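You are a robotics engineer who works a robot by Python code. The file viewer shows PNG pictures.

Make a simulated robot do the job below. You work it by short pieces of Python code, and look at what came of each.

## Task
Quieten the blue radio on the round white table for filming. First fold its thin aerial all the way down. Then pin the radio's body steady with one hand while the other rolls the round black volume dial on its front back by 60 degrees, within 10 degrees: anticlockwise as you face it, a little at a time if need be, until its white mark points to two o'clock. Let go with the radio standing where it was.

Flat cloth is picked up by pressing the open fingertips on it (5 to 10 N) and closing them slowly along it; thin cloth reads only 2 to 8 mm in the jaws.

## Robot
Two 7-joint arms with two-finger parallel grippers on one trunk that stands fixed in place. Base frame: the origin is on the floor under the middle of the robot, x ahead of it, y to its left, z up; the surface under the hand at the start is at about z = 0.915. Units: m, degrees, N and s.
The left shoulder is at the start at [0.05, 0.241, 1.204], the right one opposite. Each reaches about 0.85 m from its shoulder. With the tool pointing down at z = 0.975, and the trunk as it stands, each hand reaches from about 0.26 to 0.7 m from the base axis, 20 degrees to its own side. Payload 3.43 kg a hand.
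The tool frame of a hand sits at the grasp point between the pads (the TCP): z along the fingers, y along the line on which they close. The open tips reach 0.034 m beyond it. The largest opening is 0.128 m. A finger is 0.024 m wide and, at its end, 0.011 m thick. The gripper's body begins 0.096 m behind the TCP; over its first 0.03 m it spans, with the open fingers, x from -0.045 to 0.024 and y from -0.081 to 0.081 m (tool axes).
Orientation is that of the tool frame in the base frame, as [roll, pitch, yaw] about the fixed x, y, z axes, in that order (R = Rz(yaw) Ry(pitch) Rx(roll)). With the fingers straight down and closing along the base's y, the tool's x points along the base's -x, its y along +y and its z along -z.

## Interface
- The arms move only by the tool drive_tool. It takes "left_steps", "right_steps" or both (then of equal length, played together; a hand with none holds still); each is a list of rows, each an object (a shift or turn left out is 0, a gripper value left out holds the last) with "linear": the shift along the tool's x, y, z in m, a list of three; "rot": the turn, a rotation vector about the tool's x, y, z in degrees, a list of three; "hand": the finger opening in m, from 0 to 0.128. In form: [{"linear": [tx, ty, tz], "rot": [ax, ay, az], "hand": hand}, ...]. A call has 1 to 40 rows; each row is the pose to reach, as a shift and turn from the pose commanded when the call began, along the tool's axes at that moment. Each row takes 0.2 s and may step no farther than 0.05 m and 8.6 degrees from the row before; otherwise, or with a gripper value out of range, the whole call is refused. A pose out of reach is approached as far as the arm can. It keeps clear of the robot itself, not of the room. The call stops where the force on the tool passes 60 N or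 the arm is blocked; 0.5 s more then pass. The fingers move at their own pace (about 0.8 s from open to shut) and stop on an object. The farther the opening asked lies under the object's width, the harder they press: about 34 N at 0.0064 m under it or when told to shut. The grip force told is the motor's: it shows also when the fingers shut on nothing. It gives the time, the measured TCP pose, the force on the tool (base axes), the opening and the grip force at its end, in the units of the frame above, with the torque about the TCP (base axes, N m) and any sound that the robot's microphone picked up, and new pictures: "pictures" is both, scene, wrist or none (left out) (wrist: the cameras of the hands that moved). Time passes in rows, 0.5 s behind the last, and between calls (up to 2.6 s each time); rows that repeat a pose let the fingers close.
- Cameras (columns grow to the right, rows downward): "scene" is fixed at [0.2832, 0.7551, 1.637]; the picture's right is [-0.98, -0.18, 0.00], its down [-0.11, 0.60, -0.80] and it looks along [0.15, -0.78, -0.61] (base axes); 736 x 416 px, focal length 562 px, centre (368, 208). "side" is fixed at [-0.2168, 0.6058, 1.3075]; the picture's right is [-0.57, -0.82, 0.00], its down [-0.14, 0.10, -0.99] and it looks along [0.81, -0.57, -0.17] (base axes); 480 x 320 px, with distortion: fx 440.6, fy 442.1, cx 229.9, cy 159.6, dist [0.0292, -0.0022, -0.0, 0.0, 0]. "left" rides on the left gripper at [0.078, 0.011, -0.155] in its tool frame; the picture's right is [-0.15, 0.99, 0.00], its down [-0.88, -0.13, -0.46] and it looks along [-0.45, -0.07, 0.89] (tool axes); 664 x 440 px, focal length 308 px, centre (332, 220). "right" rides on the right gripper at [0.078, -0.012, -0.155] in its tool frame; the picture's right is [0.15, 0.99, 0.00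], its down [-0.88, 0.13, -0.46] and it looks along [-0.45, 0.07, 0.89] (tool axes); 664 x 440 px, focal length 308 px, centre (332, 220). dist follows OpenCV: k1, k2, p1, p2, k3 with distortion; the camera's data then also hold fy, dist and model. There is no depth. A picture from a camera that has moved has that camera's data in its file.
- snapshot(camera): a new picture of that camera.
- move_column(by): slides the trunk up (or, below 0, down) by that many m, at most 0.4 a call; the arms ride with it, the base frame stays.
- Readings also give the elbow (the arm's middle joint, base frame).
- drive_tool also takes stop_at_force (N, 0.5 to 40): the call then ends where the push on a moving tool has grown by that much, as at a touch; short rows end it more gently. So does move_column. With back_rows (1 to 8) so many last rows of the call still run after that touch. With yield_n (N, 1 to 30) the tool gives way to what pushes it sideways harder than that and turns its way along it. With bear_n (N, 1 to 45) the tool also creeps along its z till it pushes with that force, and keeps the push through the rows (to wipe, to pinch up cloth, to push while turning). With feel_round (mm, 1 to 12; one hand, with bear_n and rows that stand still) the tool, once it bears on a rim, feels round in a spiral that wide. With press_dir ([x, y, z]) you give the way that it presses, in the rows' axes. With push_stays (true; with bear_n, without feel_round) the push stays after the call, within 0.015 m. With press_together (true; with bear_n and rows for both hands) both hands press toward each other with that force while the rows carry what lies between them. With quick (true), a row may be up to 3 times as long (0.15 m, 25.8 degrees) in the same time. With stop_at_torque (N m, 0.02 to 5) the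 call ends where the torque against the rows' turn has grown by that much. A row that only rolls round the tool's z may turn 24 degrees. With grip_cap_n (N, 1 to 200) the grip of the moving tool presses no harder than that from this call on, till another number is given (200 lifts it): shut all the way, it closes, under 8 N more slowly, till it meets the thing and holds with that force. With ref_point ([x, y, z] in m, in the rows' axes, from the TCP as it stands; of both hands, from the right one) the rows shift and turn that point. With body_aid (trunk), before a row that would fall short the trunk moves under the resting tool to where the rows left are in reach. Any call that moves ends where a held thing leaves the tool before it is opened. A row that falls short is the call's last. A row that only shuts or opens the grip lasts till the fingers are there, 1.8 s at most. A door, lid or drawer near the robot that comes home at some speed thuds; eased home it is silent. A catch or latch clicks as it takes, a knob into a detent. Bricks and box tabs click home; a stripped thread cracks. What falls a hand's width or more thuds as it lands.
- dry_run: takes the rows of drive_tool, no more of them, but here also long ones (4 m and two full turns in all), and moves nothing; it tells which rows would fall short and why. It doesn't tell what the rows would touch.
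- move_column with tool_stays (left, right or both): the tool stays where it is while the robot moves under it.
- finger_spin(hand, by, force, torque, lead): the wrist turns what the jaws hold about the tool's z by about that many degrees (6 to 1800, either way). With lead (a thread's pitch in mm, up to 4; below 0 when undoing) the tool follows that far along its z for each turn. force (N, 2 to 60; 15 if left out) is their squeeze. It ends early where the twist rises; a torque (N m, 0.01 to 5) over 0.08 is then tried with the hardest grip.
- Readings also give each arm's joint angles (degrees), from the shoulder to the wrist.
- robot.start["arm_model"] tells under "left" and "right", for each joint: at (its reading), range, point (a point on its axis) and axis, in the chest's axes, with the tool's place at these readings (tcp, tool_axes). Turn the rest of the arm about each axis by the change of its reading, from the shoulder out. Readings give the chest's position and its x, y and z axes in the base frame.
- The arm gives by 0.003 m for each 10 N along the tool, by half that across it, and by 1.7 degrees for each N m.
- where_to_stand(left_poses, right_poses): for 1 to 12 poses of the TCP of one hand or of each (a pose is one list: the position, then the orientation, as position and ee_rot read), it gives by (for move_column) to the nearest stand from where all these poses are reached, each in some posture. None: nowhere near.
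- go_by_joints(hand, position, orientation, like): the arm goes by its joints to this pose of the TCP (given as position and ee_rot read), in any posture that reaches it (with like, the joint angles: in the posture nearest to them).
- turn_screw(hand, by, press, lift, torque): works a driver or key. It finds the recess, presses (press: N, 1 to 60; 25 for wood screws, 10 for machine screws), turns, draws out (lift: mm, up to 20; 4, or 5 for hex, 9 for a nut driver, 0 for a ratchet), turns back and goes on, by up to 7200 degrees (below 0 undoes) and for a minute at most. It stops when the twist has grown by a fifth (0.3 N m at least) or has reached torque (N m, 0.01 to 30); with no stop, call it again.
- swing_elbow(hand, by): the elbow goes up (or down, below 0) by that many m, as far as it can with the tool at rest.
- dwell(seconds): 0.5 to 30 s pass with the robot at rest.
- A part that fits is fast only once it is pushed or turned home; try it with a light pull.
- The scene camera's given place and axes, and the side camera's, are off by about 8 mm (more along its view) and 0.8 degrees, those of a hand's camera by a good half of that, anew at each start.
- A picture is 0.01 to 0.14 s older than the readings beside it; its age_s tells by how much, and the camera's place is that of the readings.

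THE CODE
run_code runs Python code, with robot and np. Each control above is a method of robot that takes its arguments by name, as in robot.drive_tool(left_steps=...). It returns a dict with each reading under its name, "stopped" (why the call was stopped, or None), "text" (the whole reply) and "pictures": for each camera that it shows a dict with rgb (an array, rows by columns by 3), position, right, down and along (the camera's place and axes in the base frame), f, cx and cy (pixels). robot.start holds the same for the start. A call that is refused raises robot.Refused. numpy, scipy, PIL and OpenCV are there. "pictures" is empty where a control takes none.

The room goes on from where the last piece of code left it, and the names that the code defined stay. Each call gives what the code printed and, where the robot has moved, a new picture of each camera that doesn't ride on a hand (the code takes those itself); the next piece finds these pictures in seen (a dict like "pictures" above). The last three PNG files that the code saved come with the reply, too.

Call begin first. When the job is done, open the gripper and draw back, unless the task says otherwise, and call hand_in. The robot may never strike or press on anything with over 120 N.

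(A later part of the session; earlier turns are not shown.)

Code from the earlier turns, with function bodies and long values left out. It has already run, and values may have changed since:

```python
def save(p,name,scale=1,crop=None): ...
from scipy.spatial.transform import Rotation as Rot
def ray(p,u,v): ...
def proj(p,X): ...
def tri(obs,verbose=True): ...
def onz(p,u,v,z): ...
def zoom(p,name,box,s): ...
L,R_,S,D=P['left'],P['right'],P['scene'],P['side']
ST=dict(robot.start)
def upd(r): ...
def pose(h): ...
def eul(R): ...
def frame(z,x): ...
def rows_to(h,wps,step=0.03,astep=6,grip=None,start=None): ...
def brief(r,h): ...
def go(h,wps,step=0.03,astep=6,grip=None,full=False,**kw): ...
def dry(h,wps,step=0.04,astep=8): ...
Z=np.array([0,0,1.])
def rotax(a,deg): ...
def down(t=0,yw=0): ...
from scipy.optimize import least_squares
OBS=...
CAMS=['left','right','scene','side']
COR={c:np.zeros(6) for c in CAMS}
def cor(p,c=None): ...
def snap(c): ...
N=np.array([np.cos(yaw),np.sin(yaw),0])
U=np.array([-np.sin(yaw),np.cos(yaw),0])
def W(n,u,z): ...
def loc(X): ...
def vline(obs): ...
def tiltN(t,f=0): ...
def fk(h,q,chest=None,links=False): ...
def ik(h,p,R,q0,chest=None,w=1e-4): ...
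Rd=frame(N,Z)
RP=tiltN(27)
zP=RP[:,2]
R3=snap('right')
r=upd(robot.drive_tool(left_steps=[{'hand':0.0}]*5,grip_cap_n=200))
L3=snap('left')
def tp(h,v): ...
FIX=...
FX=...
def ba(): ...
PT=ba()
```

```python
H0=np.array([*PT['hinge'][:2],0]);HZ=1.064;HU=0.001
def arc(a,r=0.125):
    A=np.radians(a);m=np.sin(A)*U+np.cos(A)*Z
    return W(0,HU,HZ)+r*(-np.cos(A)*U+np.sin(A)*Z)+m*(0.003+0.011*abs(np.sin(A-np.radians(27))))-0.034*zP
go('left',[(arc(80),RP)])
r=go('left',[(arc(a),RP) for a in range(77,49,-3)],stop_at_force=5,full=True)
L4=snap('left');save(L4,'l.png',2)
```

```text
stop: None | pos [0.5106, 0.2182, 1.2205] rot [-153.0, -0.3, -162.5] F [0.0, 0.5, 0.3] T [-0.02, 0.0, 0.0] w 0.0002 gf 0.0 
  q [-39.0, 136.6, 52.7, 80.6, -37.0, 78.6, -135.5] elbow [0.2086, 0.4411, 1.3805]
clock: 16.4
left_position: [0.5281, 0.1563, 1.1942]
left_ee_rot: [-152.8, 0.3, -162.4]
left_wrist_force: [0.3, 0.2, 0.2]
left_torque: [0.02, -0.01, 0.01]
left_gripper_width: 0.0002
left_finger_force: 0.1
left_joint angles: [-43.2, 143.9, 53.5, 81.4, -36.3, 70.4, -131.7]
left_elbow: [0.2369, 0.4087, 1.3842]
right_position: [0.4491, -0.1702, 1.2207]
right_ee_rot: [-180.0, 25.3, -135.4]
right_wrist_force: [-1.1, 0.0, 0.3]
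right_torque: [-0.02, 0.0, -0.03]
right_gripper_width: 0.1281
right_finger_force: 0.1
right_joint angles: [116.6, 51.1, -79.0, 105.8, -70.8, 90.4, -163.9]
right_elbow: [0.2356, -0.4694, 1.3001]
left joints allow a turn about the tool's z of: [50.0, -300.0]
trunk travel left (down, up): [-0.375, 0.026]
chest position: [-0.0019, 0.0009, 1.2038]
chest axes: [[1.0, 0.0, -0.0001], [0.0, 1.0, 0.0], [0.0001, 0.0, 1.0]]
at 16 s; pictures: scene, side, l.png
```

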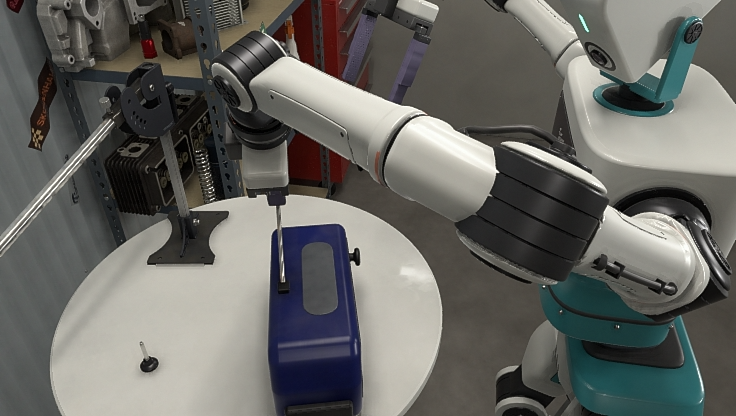

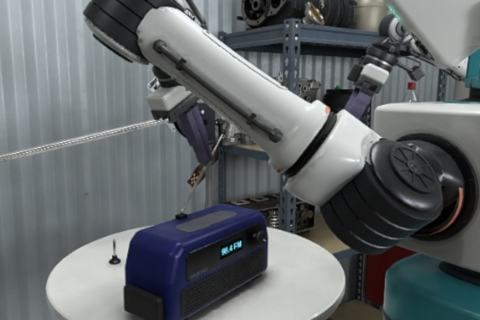

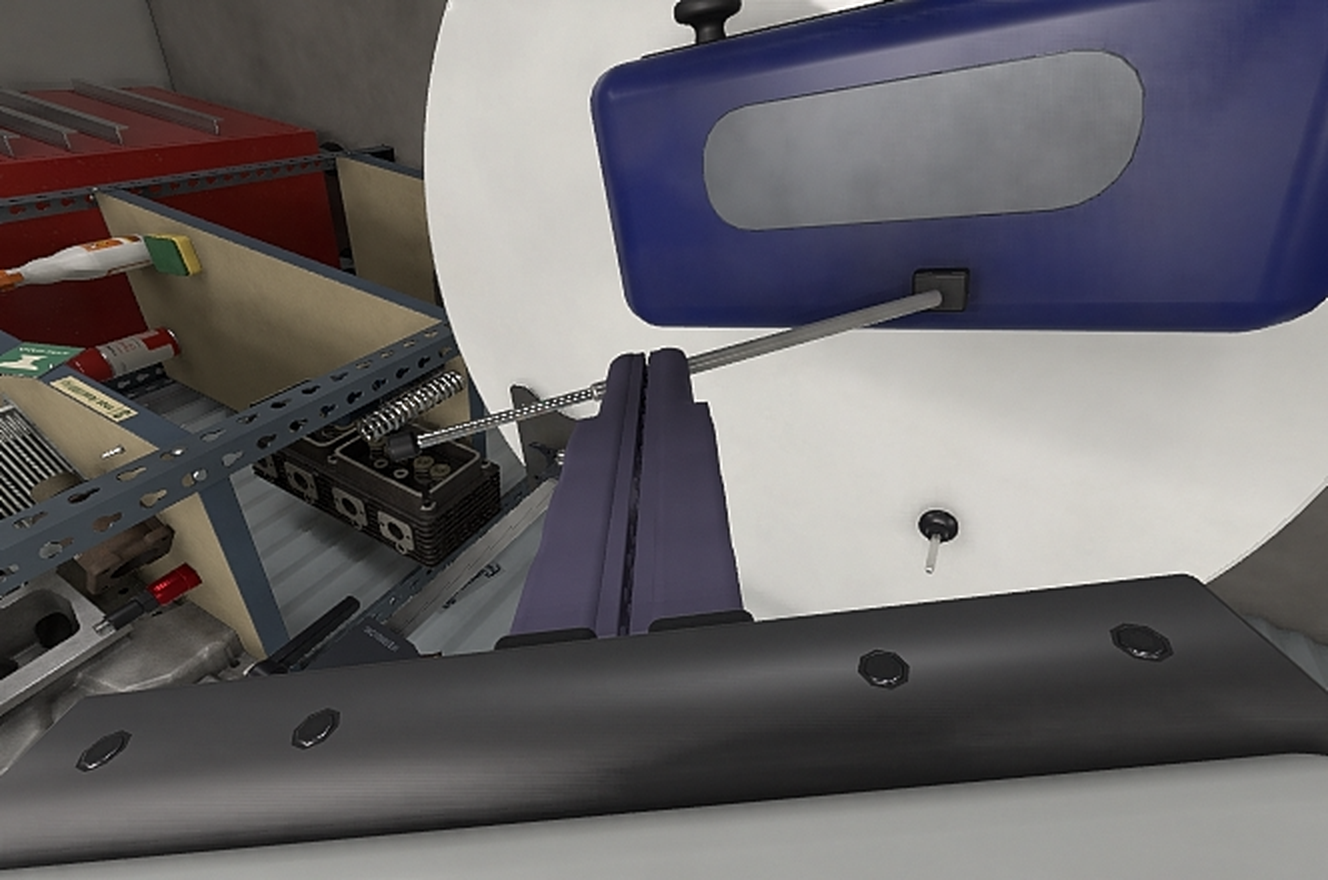

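```python
def onplane(p,u,v,n=0):
    o,d=ray(cor(p),u,v);t=(W(n,0,0)-o)@N/(d@N);return loc(o+t*d)
def aer(p,u,v):
    X=onplane(p,u,v);print('tip',X,'angle',np.degrees(np.arctan2(X[2]-HZ,HU-X[1])),'len',np.hypot(X[2]-HZ,HU-X[1]))
aer(L4,201,223)
d=dry('left',[(arc(a),RP) for a in range(47,-4,-3)])
if 'every row' in d['text']:
    r=go('left',[(arc(a),RP) for a in range(47,10,-3)],stop_at_force=5)
    L5=snap('left');save(L5,'l.png',2)
```

```text
tip [-0.     -0.1303  1.2177] angle 49.48028738224447 len 0.20215013276783783
every row is in reach
stop: None | pos [0.5438, 0.1109, 1.1255] rot [-152.8, 0.3, -162.4] F [0.5, -0.1, -0.1] T [0.01, 0.03, 0.01] w 0.0002 gf 0.0 
  q [-53.5, 146.9, 57.9, 84.2, -43.5, 61.3, -126.4] elbow [0.2738, 0.3958, 1.3572]
at 20 s; pictures: scene, side, l.png
```

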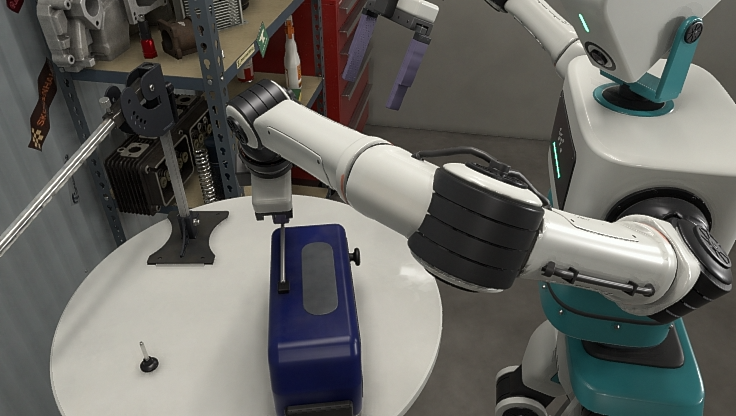

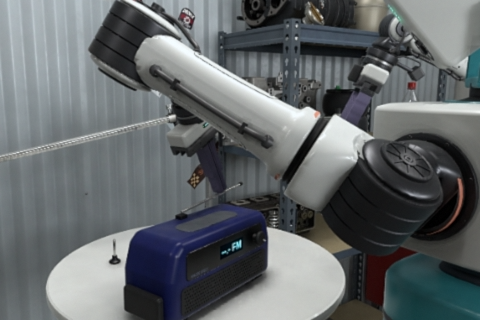

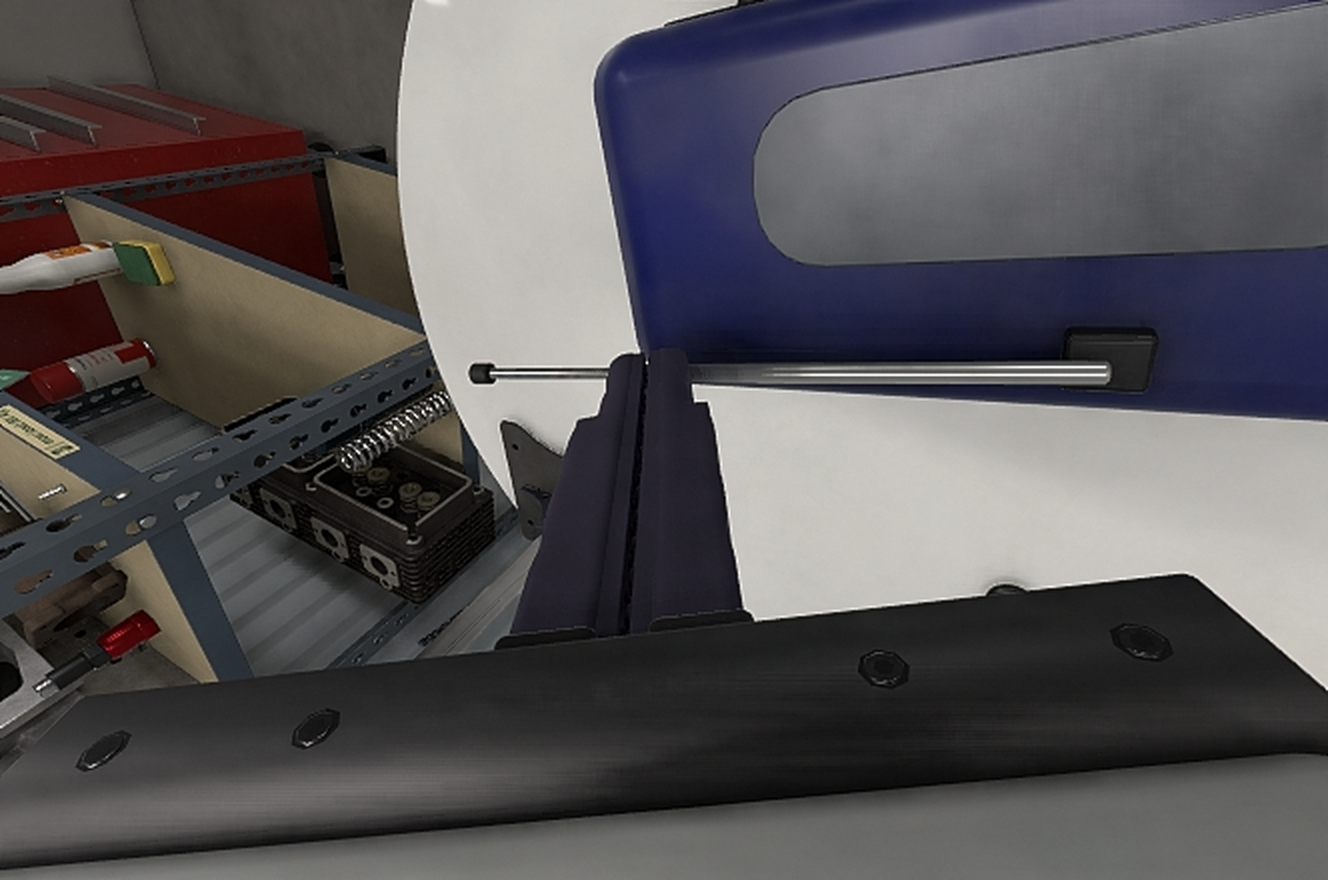

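```python
aer(L5,241,186.5)
r=go('left',[(arc(a),RP) for a in np.arange(10,-5.1,-0.75)],stop_at_force=3,full=False)
print([l for l in r['text'].split('\n') if 'sound' in l.lower() or 'stop' in l.lower()])
p,R=pose('left');print('tips',loc(p+0.034*R[:,2]))
L6=snap('left');save(L6,'l.png',2);zoom(snap('side'),'s.png',(110,150,290,300),6)
```

```text
tip [-0.     -0.1932  1.0983] angle 10.000110059247204 len 0.19723687838596118
stop: stopped in row 11 (left hand): the force on the tool changed by as much as was asked; the commanded pose now lies on the row's line, as far along as the tool got | pos [0.5442, 0.1101, 1.1113] rot [-153.3, 0.0, -162.4] F [0.2, 0.3, 2.2] T [0.04, -0.03, 0.01] w 0.0001 gf 0.1 
  q [-55.6, 146.7, 59.0, 84.8, -45.6, 60.9, -125.3] elbow [0.2755, 0.3953, 1.3486]
["stopped in row 11 (left hand): the force on the tool changed by as much as was asked; the commanded pose now lies on the row's line, as far along as the tool got"]
tips [ 0.0005 -0.1219  1.0809]
at 23 s; pictures: scene, side, l.png, s.png
```

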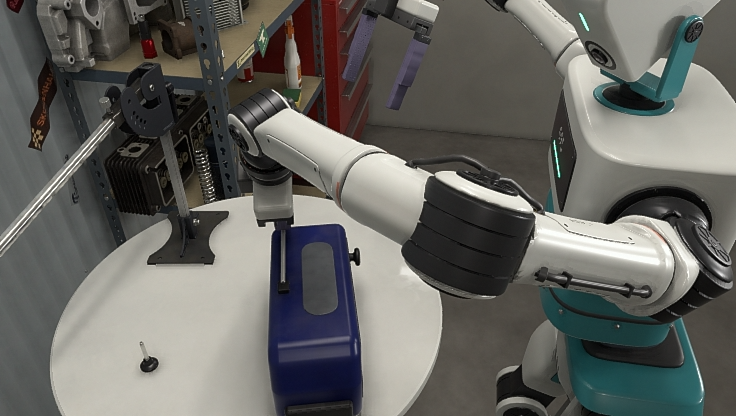

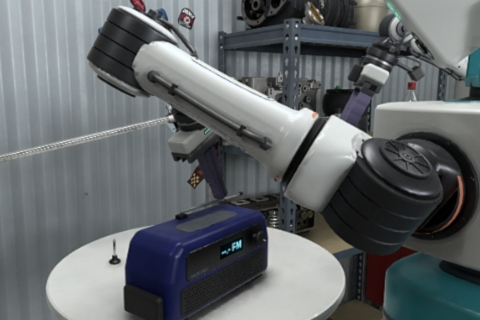

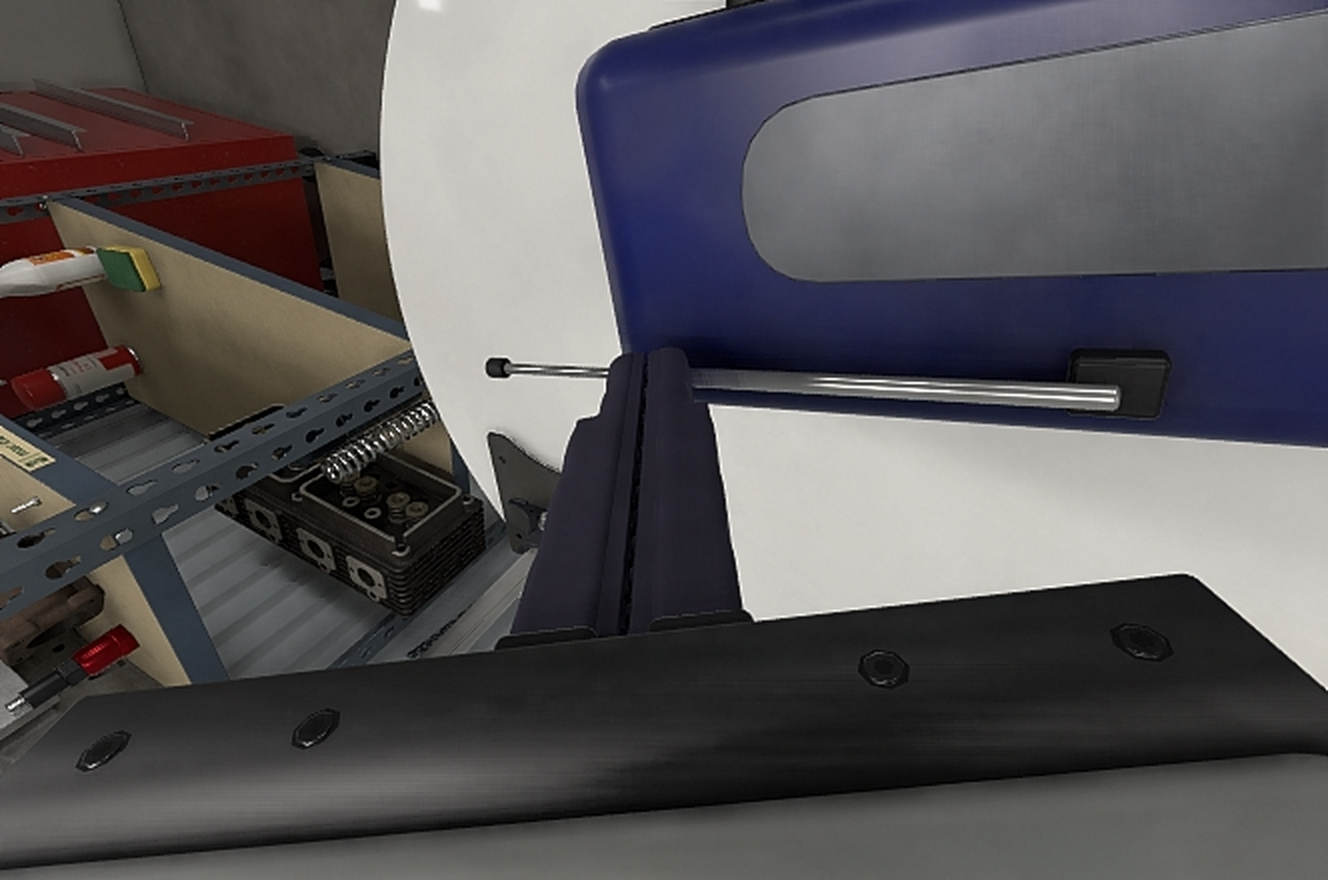

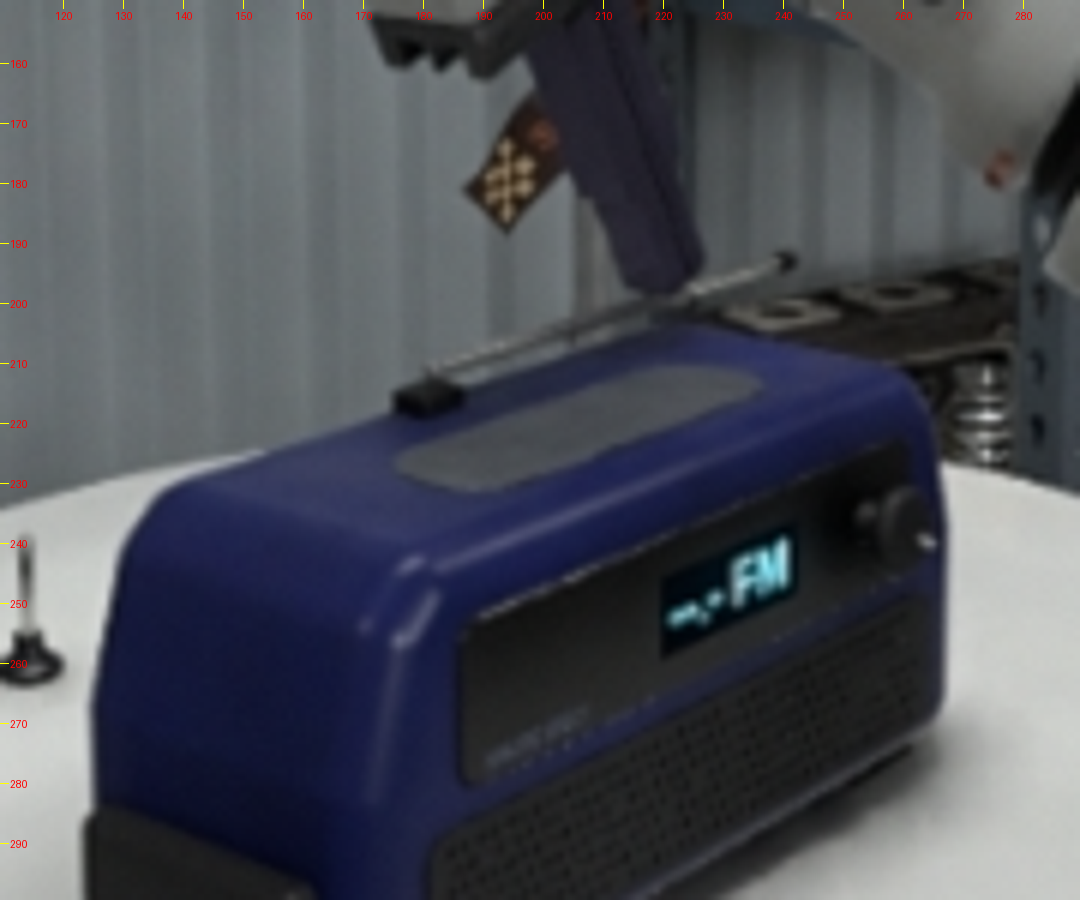

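```python
D6=snap('side');S6=snap('scene')
t=tri([(cor(L6),248.5,184),(cor(D6),240.3,193)]);b=tri([(cor(L6),559,199),(cor(D6),181,212)])
print(loc(t),loc(b),np.degrees(np.arcsin((t-b)[2]/np.linalg.norm(t-b))))
p,R=pose('left')
r=go('left',[(p-Z*0.0005*i,R) for i in range(1,7)],stop_at_force=2.5)
r=upd(robot.dwell(seconds=0.6));brief(r,'left')
D7=snap('side');zoom(D7,'s.png',(110,150,290,300),6)
```

```text
[0.5708 0.0265 1.0731] res [[0.4, 0.3], [0.2, -0.0]]
[0.5115 0.2125 1.0729] res [[-0.7, -1.1], [-0.3, -0.1]]
[ 0.0005 -0.1944  1.0731] [0.0003 0.0008 1.0729] 0.0395999897505812
stop: stopped in row 6 (left hand): the force on the tool changed by as much as was asked; the commanded pose now lies on the row's line, as far along as the tool got | pos [0.5442, 0.1101, 1.1112] rot [-153.3, 0.0, -162.4] F [0.1, 0.1, 1.9] T [-0.04, 0.01, -0.03] w 0.0001 gf 0.2 
  q [-55.6, 146.7, 58.9, 84.8, -45.6, 60.8, -125.3] elbow [0.2755, 0.3953, 1.3486]
stop: None | pos [0.5442, 0.1101, 1.1112] rot [-153.3, 0.0, -162.4] F [0.5, 0.3, 2.1] T [-0.02, -0.01, -0.07] w 0.0001 gf 0.0 
  q [-55.6, 146.7, 58.9, 84.8, -45.6, 60.8, -125.3] elbow [0.2755, 0.3953, 1.3486]
at 25 s; pictures: scene, side, s.png
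```

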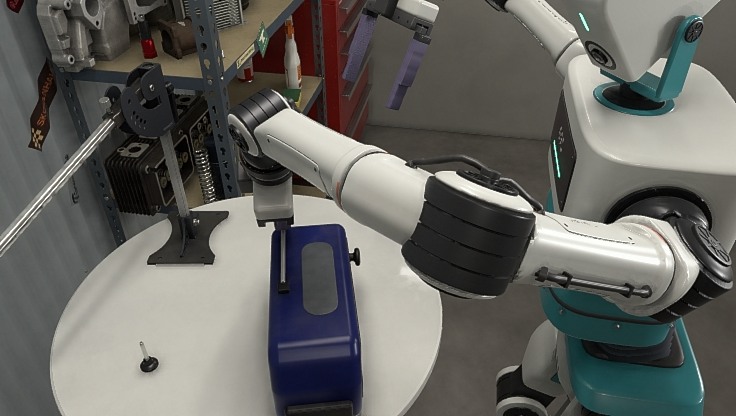

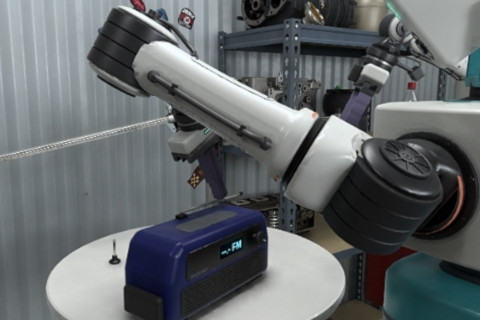

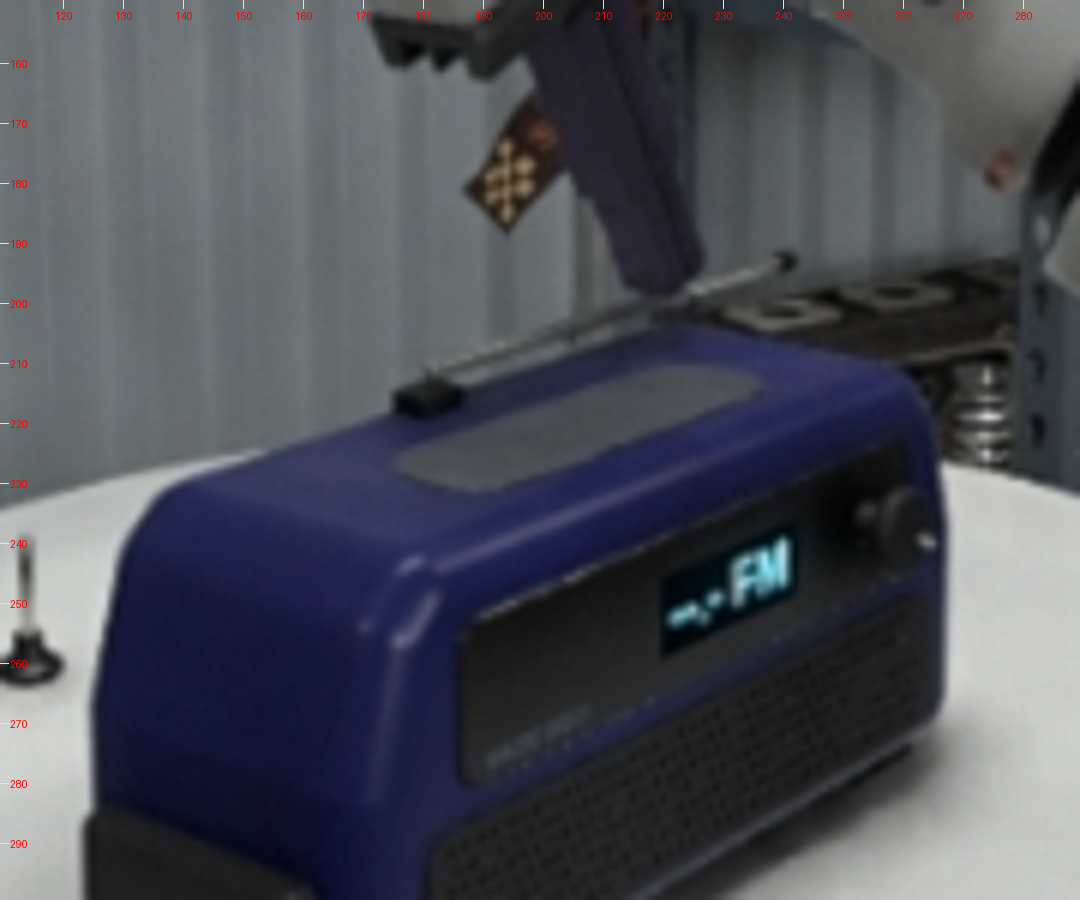

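```python
p,R=pose('left')
go('left',[(p+Z*0.03,R),(p+Z*0.07+U*0.08-N*0.03,R)])
RPIN=down(0,17.6+90)
pin=W(-0.047,0.032,1.060+0.034)
d=dry('left',[(pin+Z*0.07,down(0,40)),(pin+Z*0.07,RPIN),(pin-Z*0.01,RPIN)])
if 'every row' in d['text']:
    go('left',[(pin+Z*0.07,down(0,40)),(pin+Z*0.07,RPIN)],grip=0.056)
L7=snap('left');save(L7,'l.png',2)
```

```text
stop: None | pos [0.4913, 0.1767, 1.1801] rot [-153.3, 0.0, -162.4] F [-0.9, -0.4, 0.2] T [0.05, 0.02, 0.0] w 0.0002 gf 0.1 
  q [-45.6, 133.6, 61.5, 92.0, -45.9, 72.7, -124.7] elbow [0.2181, 0.4521, 1.3539]
every row is in reach
stop: None | pos [0.4572, 0.2276, 1.1645] rot [179.7, 0.0, -72.3] F [-0.2, 0.2, -0.1] T [-0.03, 0.04, 0.01] w 0.0558 gf 0.1 
  q [-40.6, 142.4, 55.3, 91.8, -52.8, 89.6, -30.3] elbow [0.2239, 0.4213, 1.3922]
at 31 s; pictures: scene, side, l.png
```

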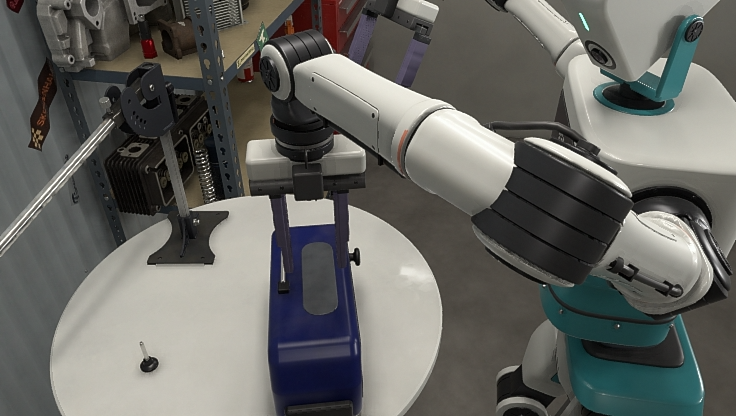

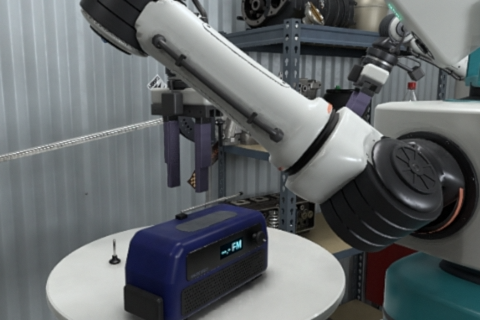

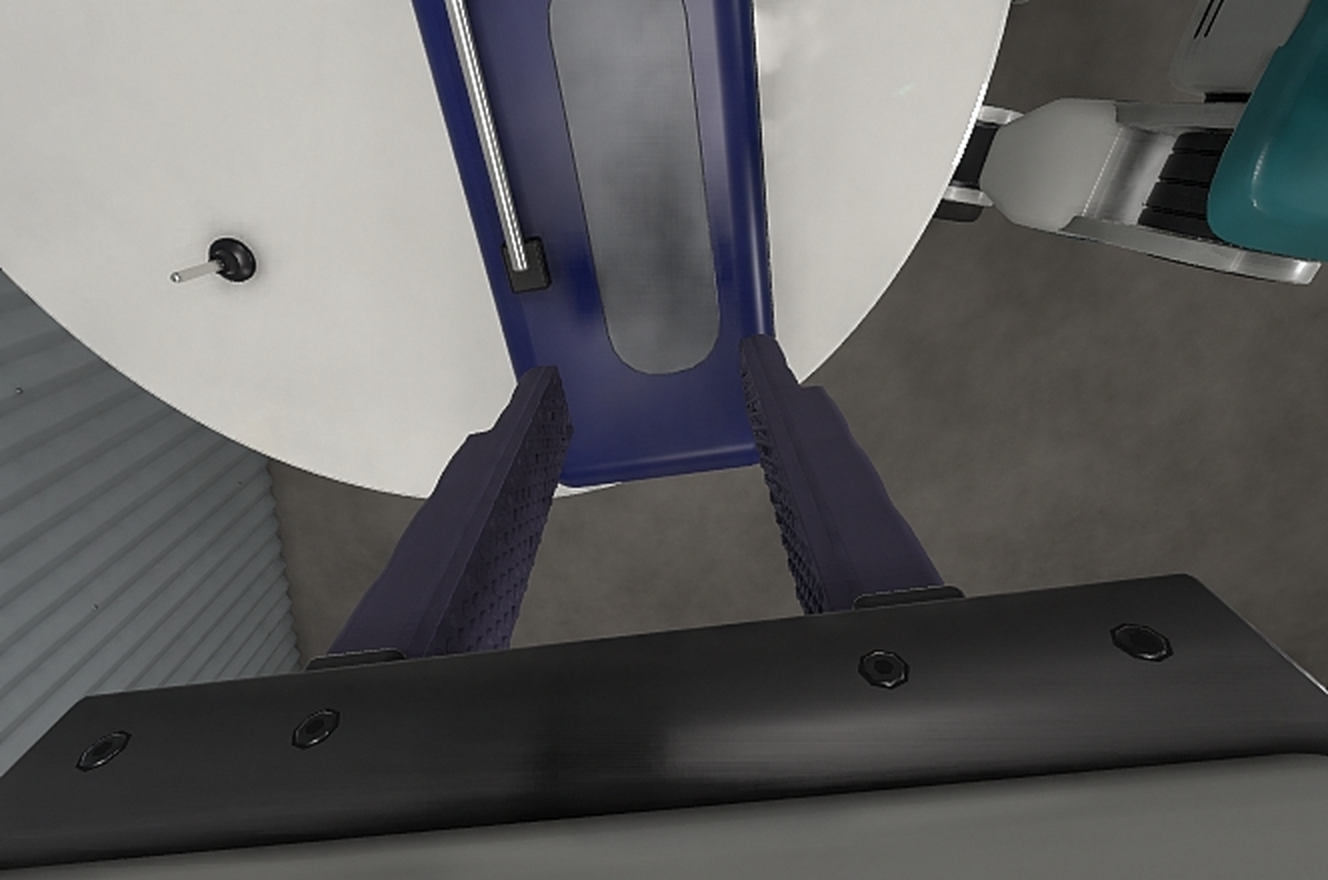

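```python
pA=np.array([0.46,-0.22,1.24]);RA=down(25,10)
dry('right',[(pA,RA)])
qA,e=ik('right',pA,RA,np.array(ST['right_joint angles']),w=1e-2);print(np.round(qA),e)
pB=np.array([0.54,-0.15,1.13]);RB=Rd
for q0 in ([14,11,-73,121,-60,-65,-117.],[45,40,-70,130,-40,-70,-100.]):
    qB,e=ik('right',pB,RB,np.array(q0),w=1e-3);print(np.round(qB),e)
    for s in np.linspace(0,1,9):
        p,R,l=fk('right',qA+(qB-qA)*s,links=True);print(round(s,2),p,R[:,2],'elb',l[3],'wr',l[5])
```

```text
every row is in reach
[ 123.   51.  -83.  106.  -79.   98. -133.] 8.218439878702723e-05
[  35.   52.  -46.  134.  -10.  -50. -113.] 7.925797146949804e-06
0.0 [ 0.46 -0.22  1.24] [ 0.4162  0.0734 -0.9063] elb [ 0.2239 -0.4699  1.3223] wr [ 0.3618 -0.2374  1.4539]
0.12 [ 0.4476 -0.1237  1.2062] [ 0.2944  0.4475 -0.8444] elb [ 0.2421 -0.4704  1.2881] wr [ 0.3781 -0.2293  1.4055]
0.25 [ 0.4217 -0.0456  1.2063] [ 0.1482  0.7528 -0.6414] elb [ 0.2535 -0.471   1.2512] wr [ 0.3867 -0.2233  1.3576]
0.38 [0.4043 0.0029 1.2331] [ 0.0681  0.9409 -0.3319] elb [ 0.2579 -0.4716  1.2129] wr [ 0.3882 -0.2191  1.3114]
0.5 [0.4103 0.0177 1.2681] [0.1146 0.9934 0.0014] elb [ 0.2551 -0.4723  1.1745] wr [ 0.3832 -0.2168  1.2678]
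0.62 [0.4419 0.0013 1.2881] [0.2933 0.9207 0.2574] elb [ 0.2453 -0.4731  1.1375] wr [ 0.3727 -0.216   1.2273]
0.75 [ 0.4878 -0.0386  1.2742] [0.5528 0.7542 0.3543] elb [ 0.2288 -0.474   1.1031] wr [ 0.3573 -0.2166  1.1906]
0.88 [ 0.5276 -0.0922  1.2192] [0.8041 0.5351 0.2592] elb [ 0.2062 -0.4749  1.0724] wr [ 0.3378 -0.2185  1.1581]
1.0 [ 0.54 -0.15  1.13] [0.9532 0.3024 0.    ] elb [ 0.1784 -0.4759  1.0466] wr [ 0.315  -0.2213  1.13  ]
[ 52.  58. -66. 134. -15. -53. -98.] 1.4749659489046625e-06
0.0 [ 0.46 -0.22  1.24] [ 0.4162  0.0734 -0.9063] elb [ 0.2239 -0.4699  1.3223] wr [ 0.3618 -0.2374  1.4539]
0.12 [ 0.4529 -0.1333  1.2065] [ 0.3188  0.4243 -0.8476] elb [ 0.2363 -0.4733  1.293 ] wr [ 0.3776 -0.2334  1.4065]
0.25 [ 0.4341 -0.0609  1.2019] [ 0.2028  0.7167 -0.6672] elb [ 0.2438 -0.4767  1.2628] wr [ 0.3862 -0.2301  1.3594]
0.38 [ 0.4215 -0.0131  1.2205] [ 0.1419  0.9081 -0.394 ] elb [ 0.2465 -0.48    1.2323] wr [ 0.388  -0.2274  1.3134]
0.5 [0.4275 0.0055 1.2471] [ 0.1868  0.9777 -0.0956] elb [ 0.2445 -0.4833  1.2024] wr [ 0.3834 -0.2252  1.2697]
0.62 [ 0.4544 -0.0046  1.2628] [0.3445 0.9277 0.1442] elb [ 0.238  -0.4865  1.1738] wr [ 0.3731 -0.2236  1.2288]
0.75 [ 0.4935 -0.0389  1.2515] [0.5752 0.7777 0.2537] elb [ 0.2273 -0.4896  1.1471] wr [ 0.3578 -0.2224  1.1916]
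0.88 [ 0.5282 -0.0899  1.2057] [0.8052 0.5583 0.1998] elb [ 0.2129 -0.4927  1.123 ] wr [ 0.3381 -0.2217  1.1585]
1.0 [ 0.54 -0.15  1.13] [0.9532 0.3024 0.    ] elb [ 0.1954 -0.4958  1.1019] wr [ 0.315  -0.2213  1.13  ]
at 31 s; pictures: scene, side
```

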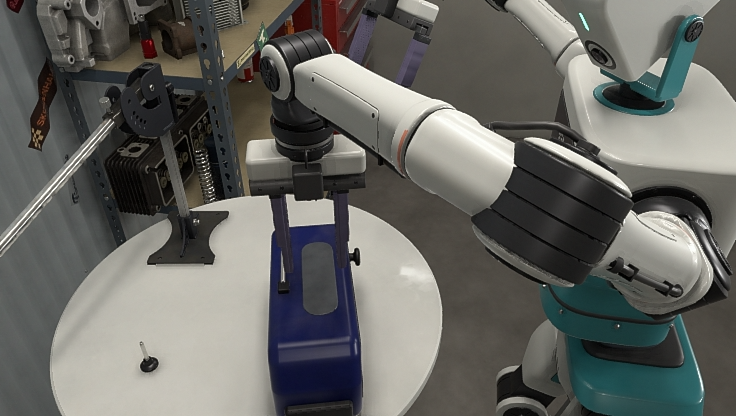

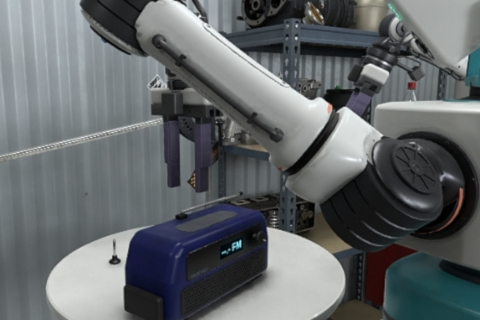

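```python
go('right',[(pA+[0,-0.03,0],RA)],grip=0.056)
pB=np.array([0.54,-0.17,1.14])
try:
    r=upd(robot.go_by_joints(hand='right',position=pB.tolist(),orientation=eul(rotax(U,3)@Rd).tolist(),like=[35,52,-46,134,-10,-50,-113]));print(r['text'])
except robot.Refused as e: print('refused',e)
R4=snap('right');save(R4,'r.png',2)
```

```text
stop: None | pos [0.4599, -0.2507, 1.2394] rot [179.8, 25.1, -170.2] F [0.0, 0.2, -0.7] T [0.0, -0.02, -0.01] w 0.0556 gf 0.1 
  q [122.1, 55.4, -81.7, 106.1, -79.2, 99.2, -136.6] elbow [0.2094, -0.4854, 1.3143]
clock: 36.2
left_position: [0.4573, 0.2277, 1.1647]
left_ee_rot: [179.7, 0.0, -72.4]
left_wrist_force: [-0.1, -0.5, -0.6]
left_torque: [0.01, -0.01, -0.02]
left_gripper_width: 0.0558
left_finger_force: 0.1
left_joint angles: [-40.5, 142.4, 55.3, 91.7, -52.7, 89.8, -30.5]
left_elbow: [0.2258, 0.418, 1.3893]
right_position: [0.5405, -0.1702, 1.1392]
right_ee_rot: [178.3, -87.1, 19.2]
right_wrist_force: [0.5, -0.3, -0.3]
right_torque: [-0.02, 0.02, 0.02]
right_gripper_width: 0.0556
right_finger_force: 0.0
right_joint angles: [58.7, 64.0, -67.7, 135.1, -6.1, -50.8, -98.8]
right_elbow: [0.1828, -0.511, 1.1304]
trunk travel left (down, up): [-0.376, 0.025]
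chest position: [-0.0006, -0.0001, 1.2026]
chest axes: [[1.0, 0.0, -0.0001], [0.0, 1.0, 0.0], [0.0001, 0.0, 1.0]]
at 36 s; pictures: scene, side, r.png
```

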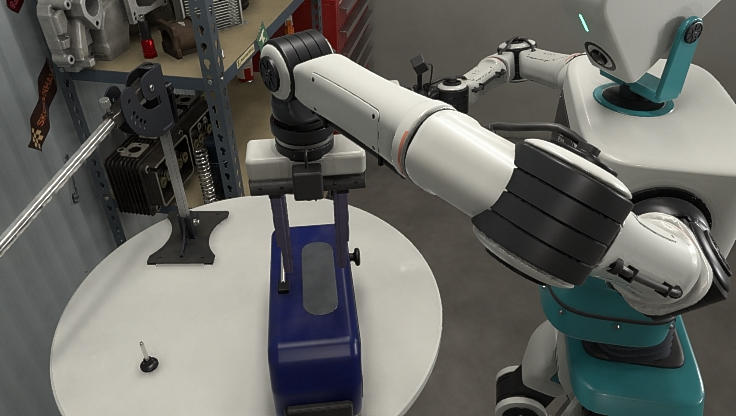

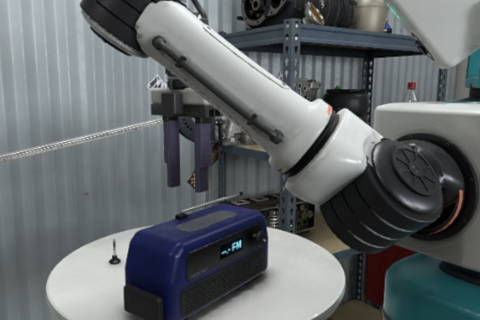

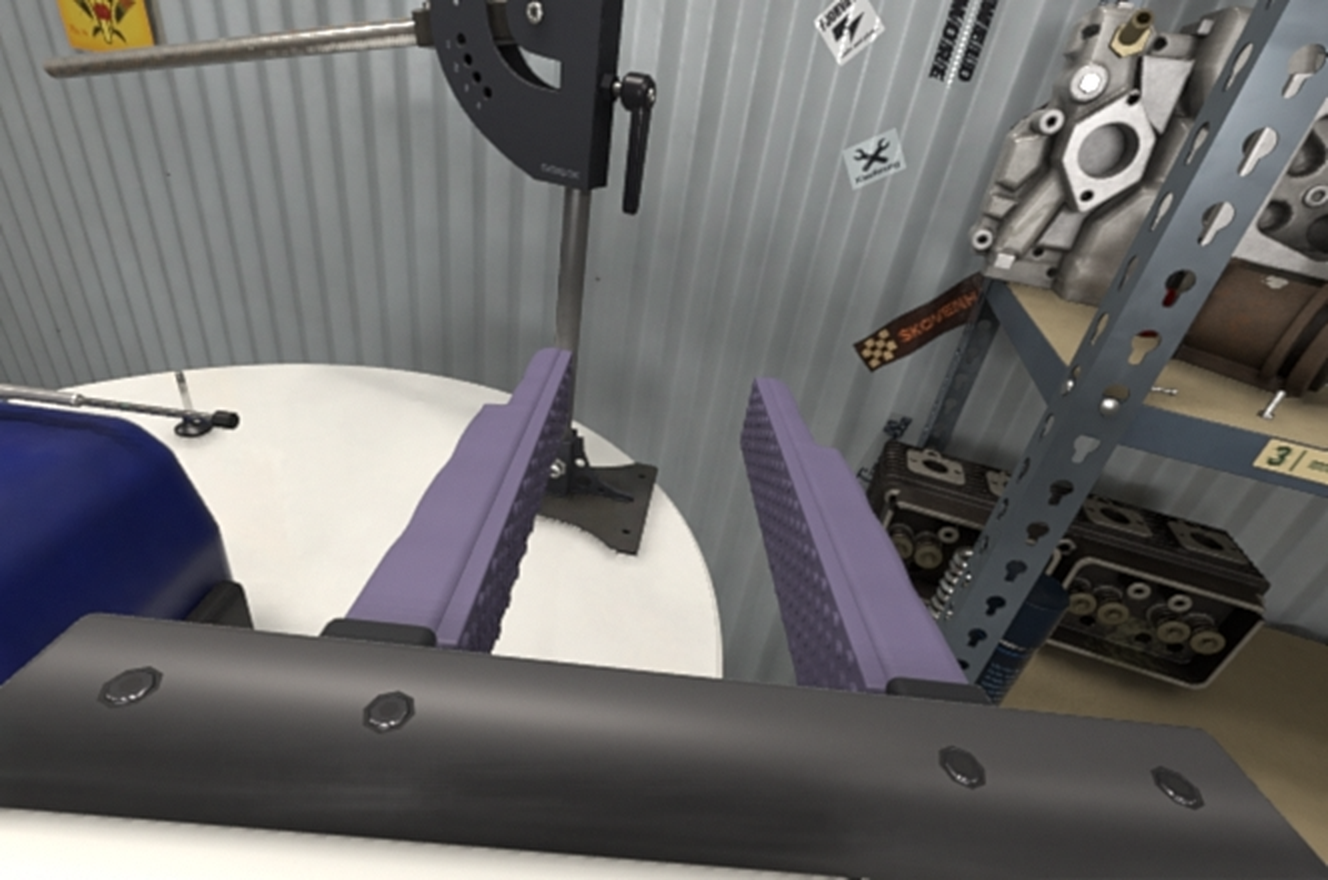

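```python
DL=loc(PT['dial']);print(DL, loc(pose('right')[0]))
def roll(a): return Rd@rotax([0,0,1],a)
pre=W(-0.18,DL[1],DL[2])
route=[(W(-0.11,-0.30,1.08),Rd),(W(-0.16,-0.23,1.04),Rd),(W(-0.18,-0.17,1.025),Rd),(pre,Rd)]
d=dry('right',route+[(pre,roll(30)),(pre+0.04*N,roll(30)),(pre+0.04*N,roll(-35)),(pre,roll(-35))])
```

```text
[-0.1134 -0.1047  1.0167] [-0.0878 -0.3727  1.1392]
right hand would fall short: row 8, 9, 10, 11, 12, 13, 14, 25 (row 8: the arm would meet the robot's body; short by 0.012 m and 0.0 degrees; no clear posture reaches the last pose from here; it does with the tool turned by [-5.0, 16.0, 25.0] degrees about the base axes; with body_aid the robot looks for a place from which the rows are in reach)
at 36 s; pictures: scene, side
```

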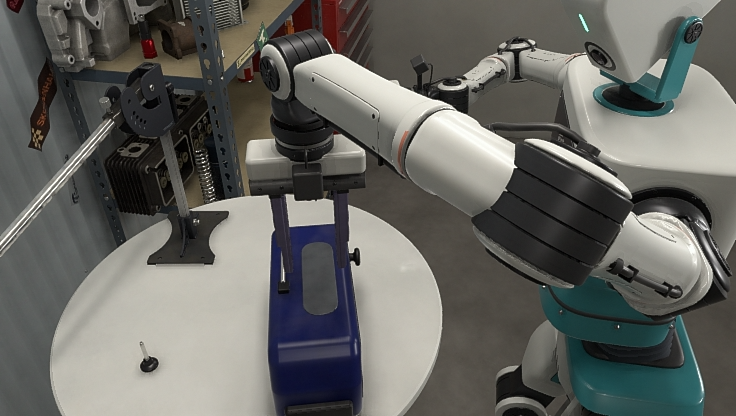

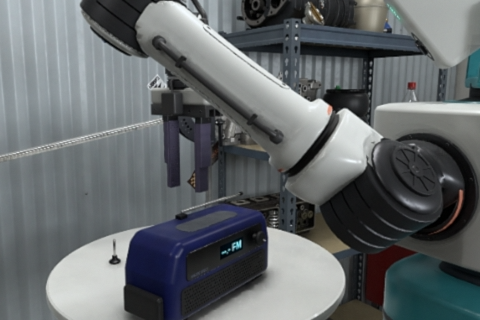

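```python
def yw(a,R=Rd): return rotax(Z,a)@R
pre=W(-0.162,DL[1],DL[2])
route=[(W(-0.11,-0.30,1.08),yw(8)),(W(-0.165,-0.22,1.04),yw(20)),(W(-0.175,-0.16,1.025),yw(22)),(W(-0.172,DL[1],DL[2]),yw(20))]
d=dry('right',route+[(pre,Rd),(pre,roll(30)),(pre+0.025*N,roll(30)),(pre+0.025*N,roll(-35)),(pre,roll(-35))])
```

```text
right hand would fall short: row 13, 14, 15, 16, 17, 28 (row 13: the arm would meet the robot's body; short by 0.004 m and 9.0 degrees; no clear posture reaches the last pose from here; it does with the tool turned by [-3.0, 8.0, 12.0] degrees about the base axes; with body_aid the robot looks for a place from which the rows are in reach)
at 36 s; pictures: scene, side
```

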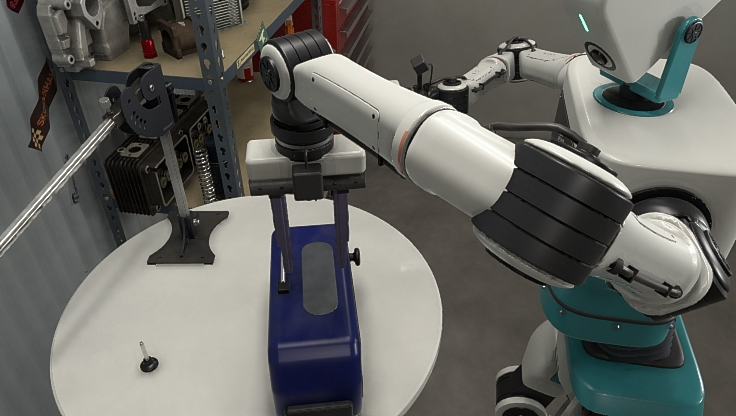

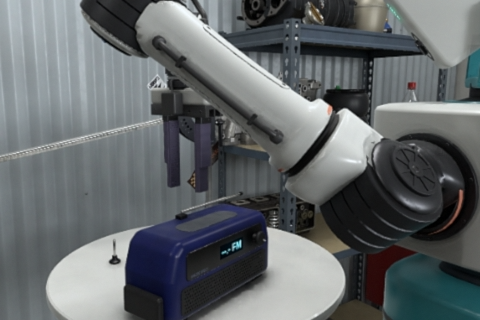

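```python
go('right',route[:3],step=0.025)
R5=snap('right');save(R5,'r.png',2)
for n in (-0.155,-0.15,-0.145,-0.14):
    print(n);dry('right',[route[3],(W(n,DL[1],DL[2]),yw(12)),(W(n,DL[1],DL[2]),Rd),(W(n,DL[1],DL[2]),roll(30)),(W(n,DL[1],DL[2]),roll(-35))])
```

```text
stop: None | pos [0.3916, 0.0066, 1.0252] rot [-24.6, -89.7, -116.0] F [-0.2, 0.9, 0.5] T [0.0, -0.02, 0.02] w 0.0556 gf 0.2 
  q [33.2, 44.0, -81.4, 137.4, -45.4, -47.9, -98.2] elbow [0.1846, -0.443, 1.007]
-0.155
right hand would fall short: row 6, 7, 8, 9, 10, 11, 12, 14, 15, 16, 17, 18 (row 6: the arm would meet the robot's body; short by 0.0 m and 7.0 degrees; the last pose is in reach with the trunk moved by -0.3 m; with body_aid the robot looks for a place from which the rows are in reach)
-0.15
every row is in reach
-0.145
every row is in reach
-0.14
every row is in reach
at 39 s; pictures: scene, side, r.png
```

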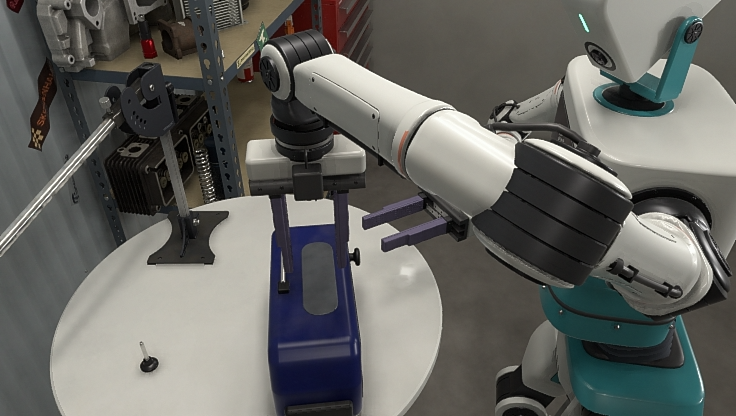

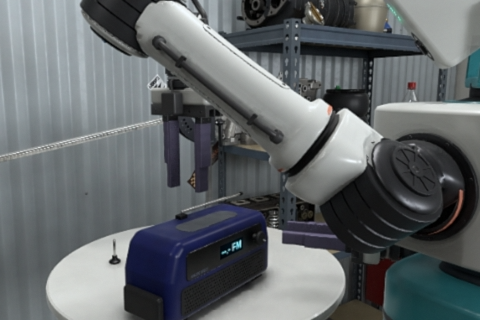

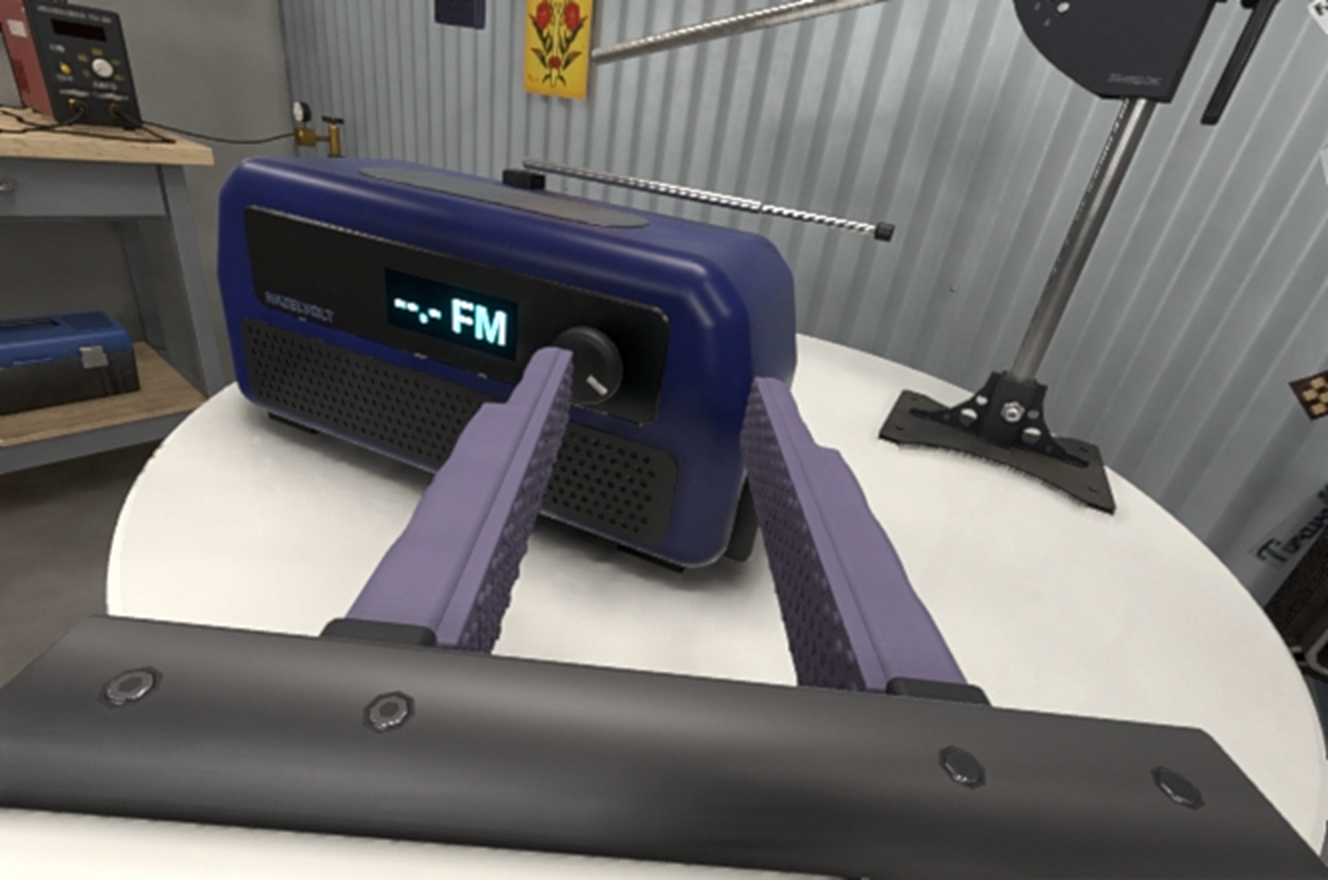

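```python
go('right',[route[3]],step=0.02)
R6=snap('right');zoom(R6,'r.png',(270,140,390,240),9)
print(proj(cor(R6),PT['dial']),proj(cor(R5),PT['dial']))
for uv in [(287,100),(303,170),(351,100),(359,170)]: print(loc(onz(cor(L7),*uv,1.060)))
go('left',[(pin+Z*0.015,RPIN)])
r=go('left',[(pin-Z*0.008,RPIN)],step=0.002,stop_at_force=3)
print(loc(pose('left')[0]-0.034*Z))
L8=snap('left');save(L8,'l.png',2)
```

```text
stop: None | pos [0.3785, 0.0588, 1.0179] rot [160.8, -89.5, 56.9] F [-0.5, -0.8, 0.0] T [0.0, -0.02, 0.01] w 0.0556 gf 0.0 
  q [31.7, 30.6, -84.4, 133.0, -45.4, -56.3, -105.9] elbow [0.1995, -0.3804, 0.9693]
[355.1988 188.5379] [293.2562 180.3144]
[-0.0239 -0.0186  1.06  ]
[-0.0253  0.0387  1.06  ]
[-0.073  -0.0111  1.06  ]
[-0.0729  0.046   1.06  ]
stop: None | pos [0.4565, 0.2292, 1.1082] rot [-179.8, 0.1, -72.6] F [-0.8, 0.4, 0.0] T [-0.01, 0.02, -0.02] w 0.0558 gf 0.0 
  q [-44.6, 140.2, 53.2, 98.3, -57.6, 82.4, -27.6] elbow [0.2328, 0.4283, 1.3749]
stop: stopped in row 10 (left hand): the force on the tool changed by as much as was asked; the commanded pose now lies on the row's line, as far along as the tool got | pos [0.4588, 0.2278, 1.0947] rot [-179.9, 0.0, -72.5] F [0.1, 0.1, 0.7] T [0.0, 0.02, 0.01] w 0.0558 gf 0.0 
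  q [-45.6, 140.2, 52.3, 99.2, -58.4, 80.3, -27.1] elbow [0.2342, 0.4256, 1.368]
[-0.0453  0.0313  1.0607]
at 44 s; pictures: scene, side, r.png, l.png
```

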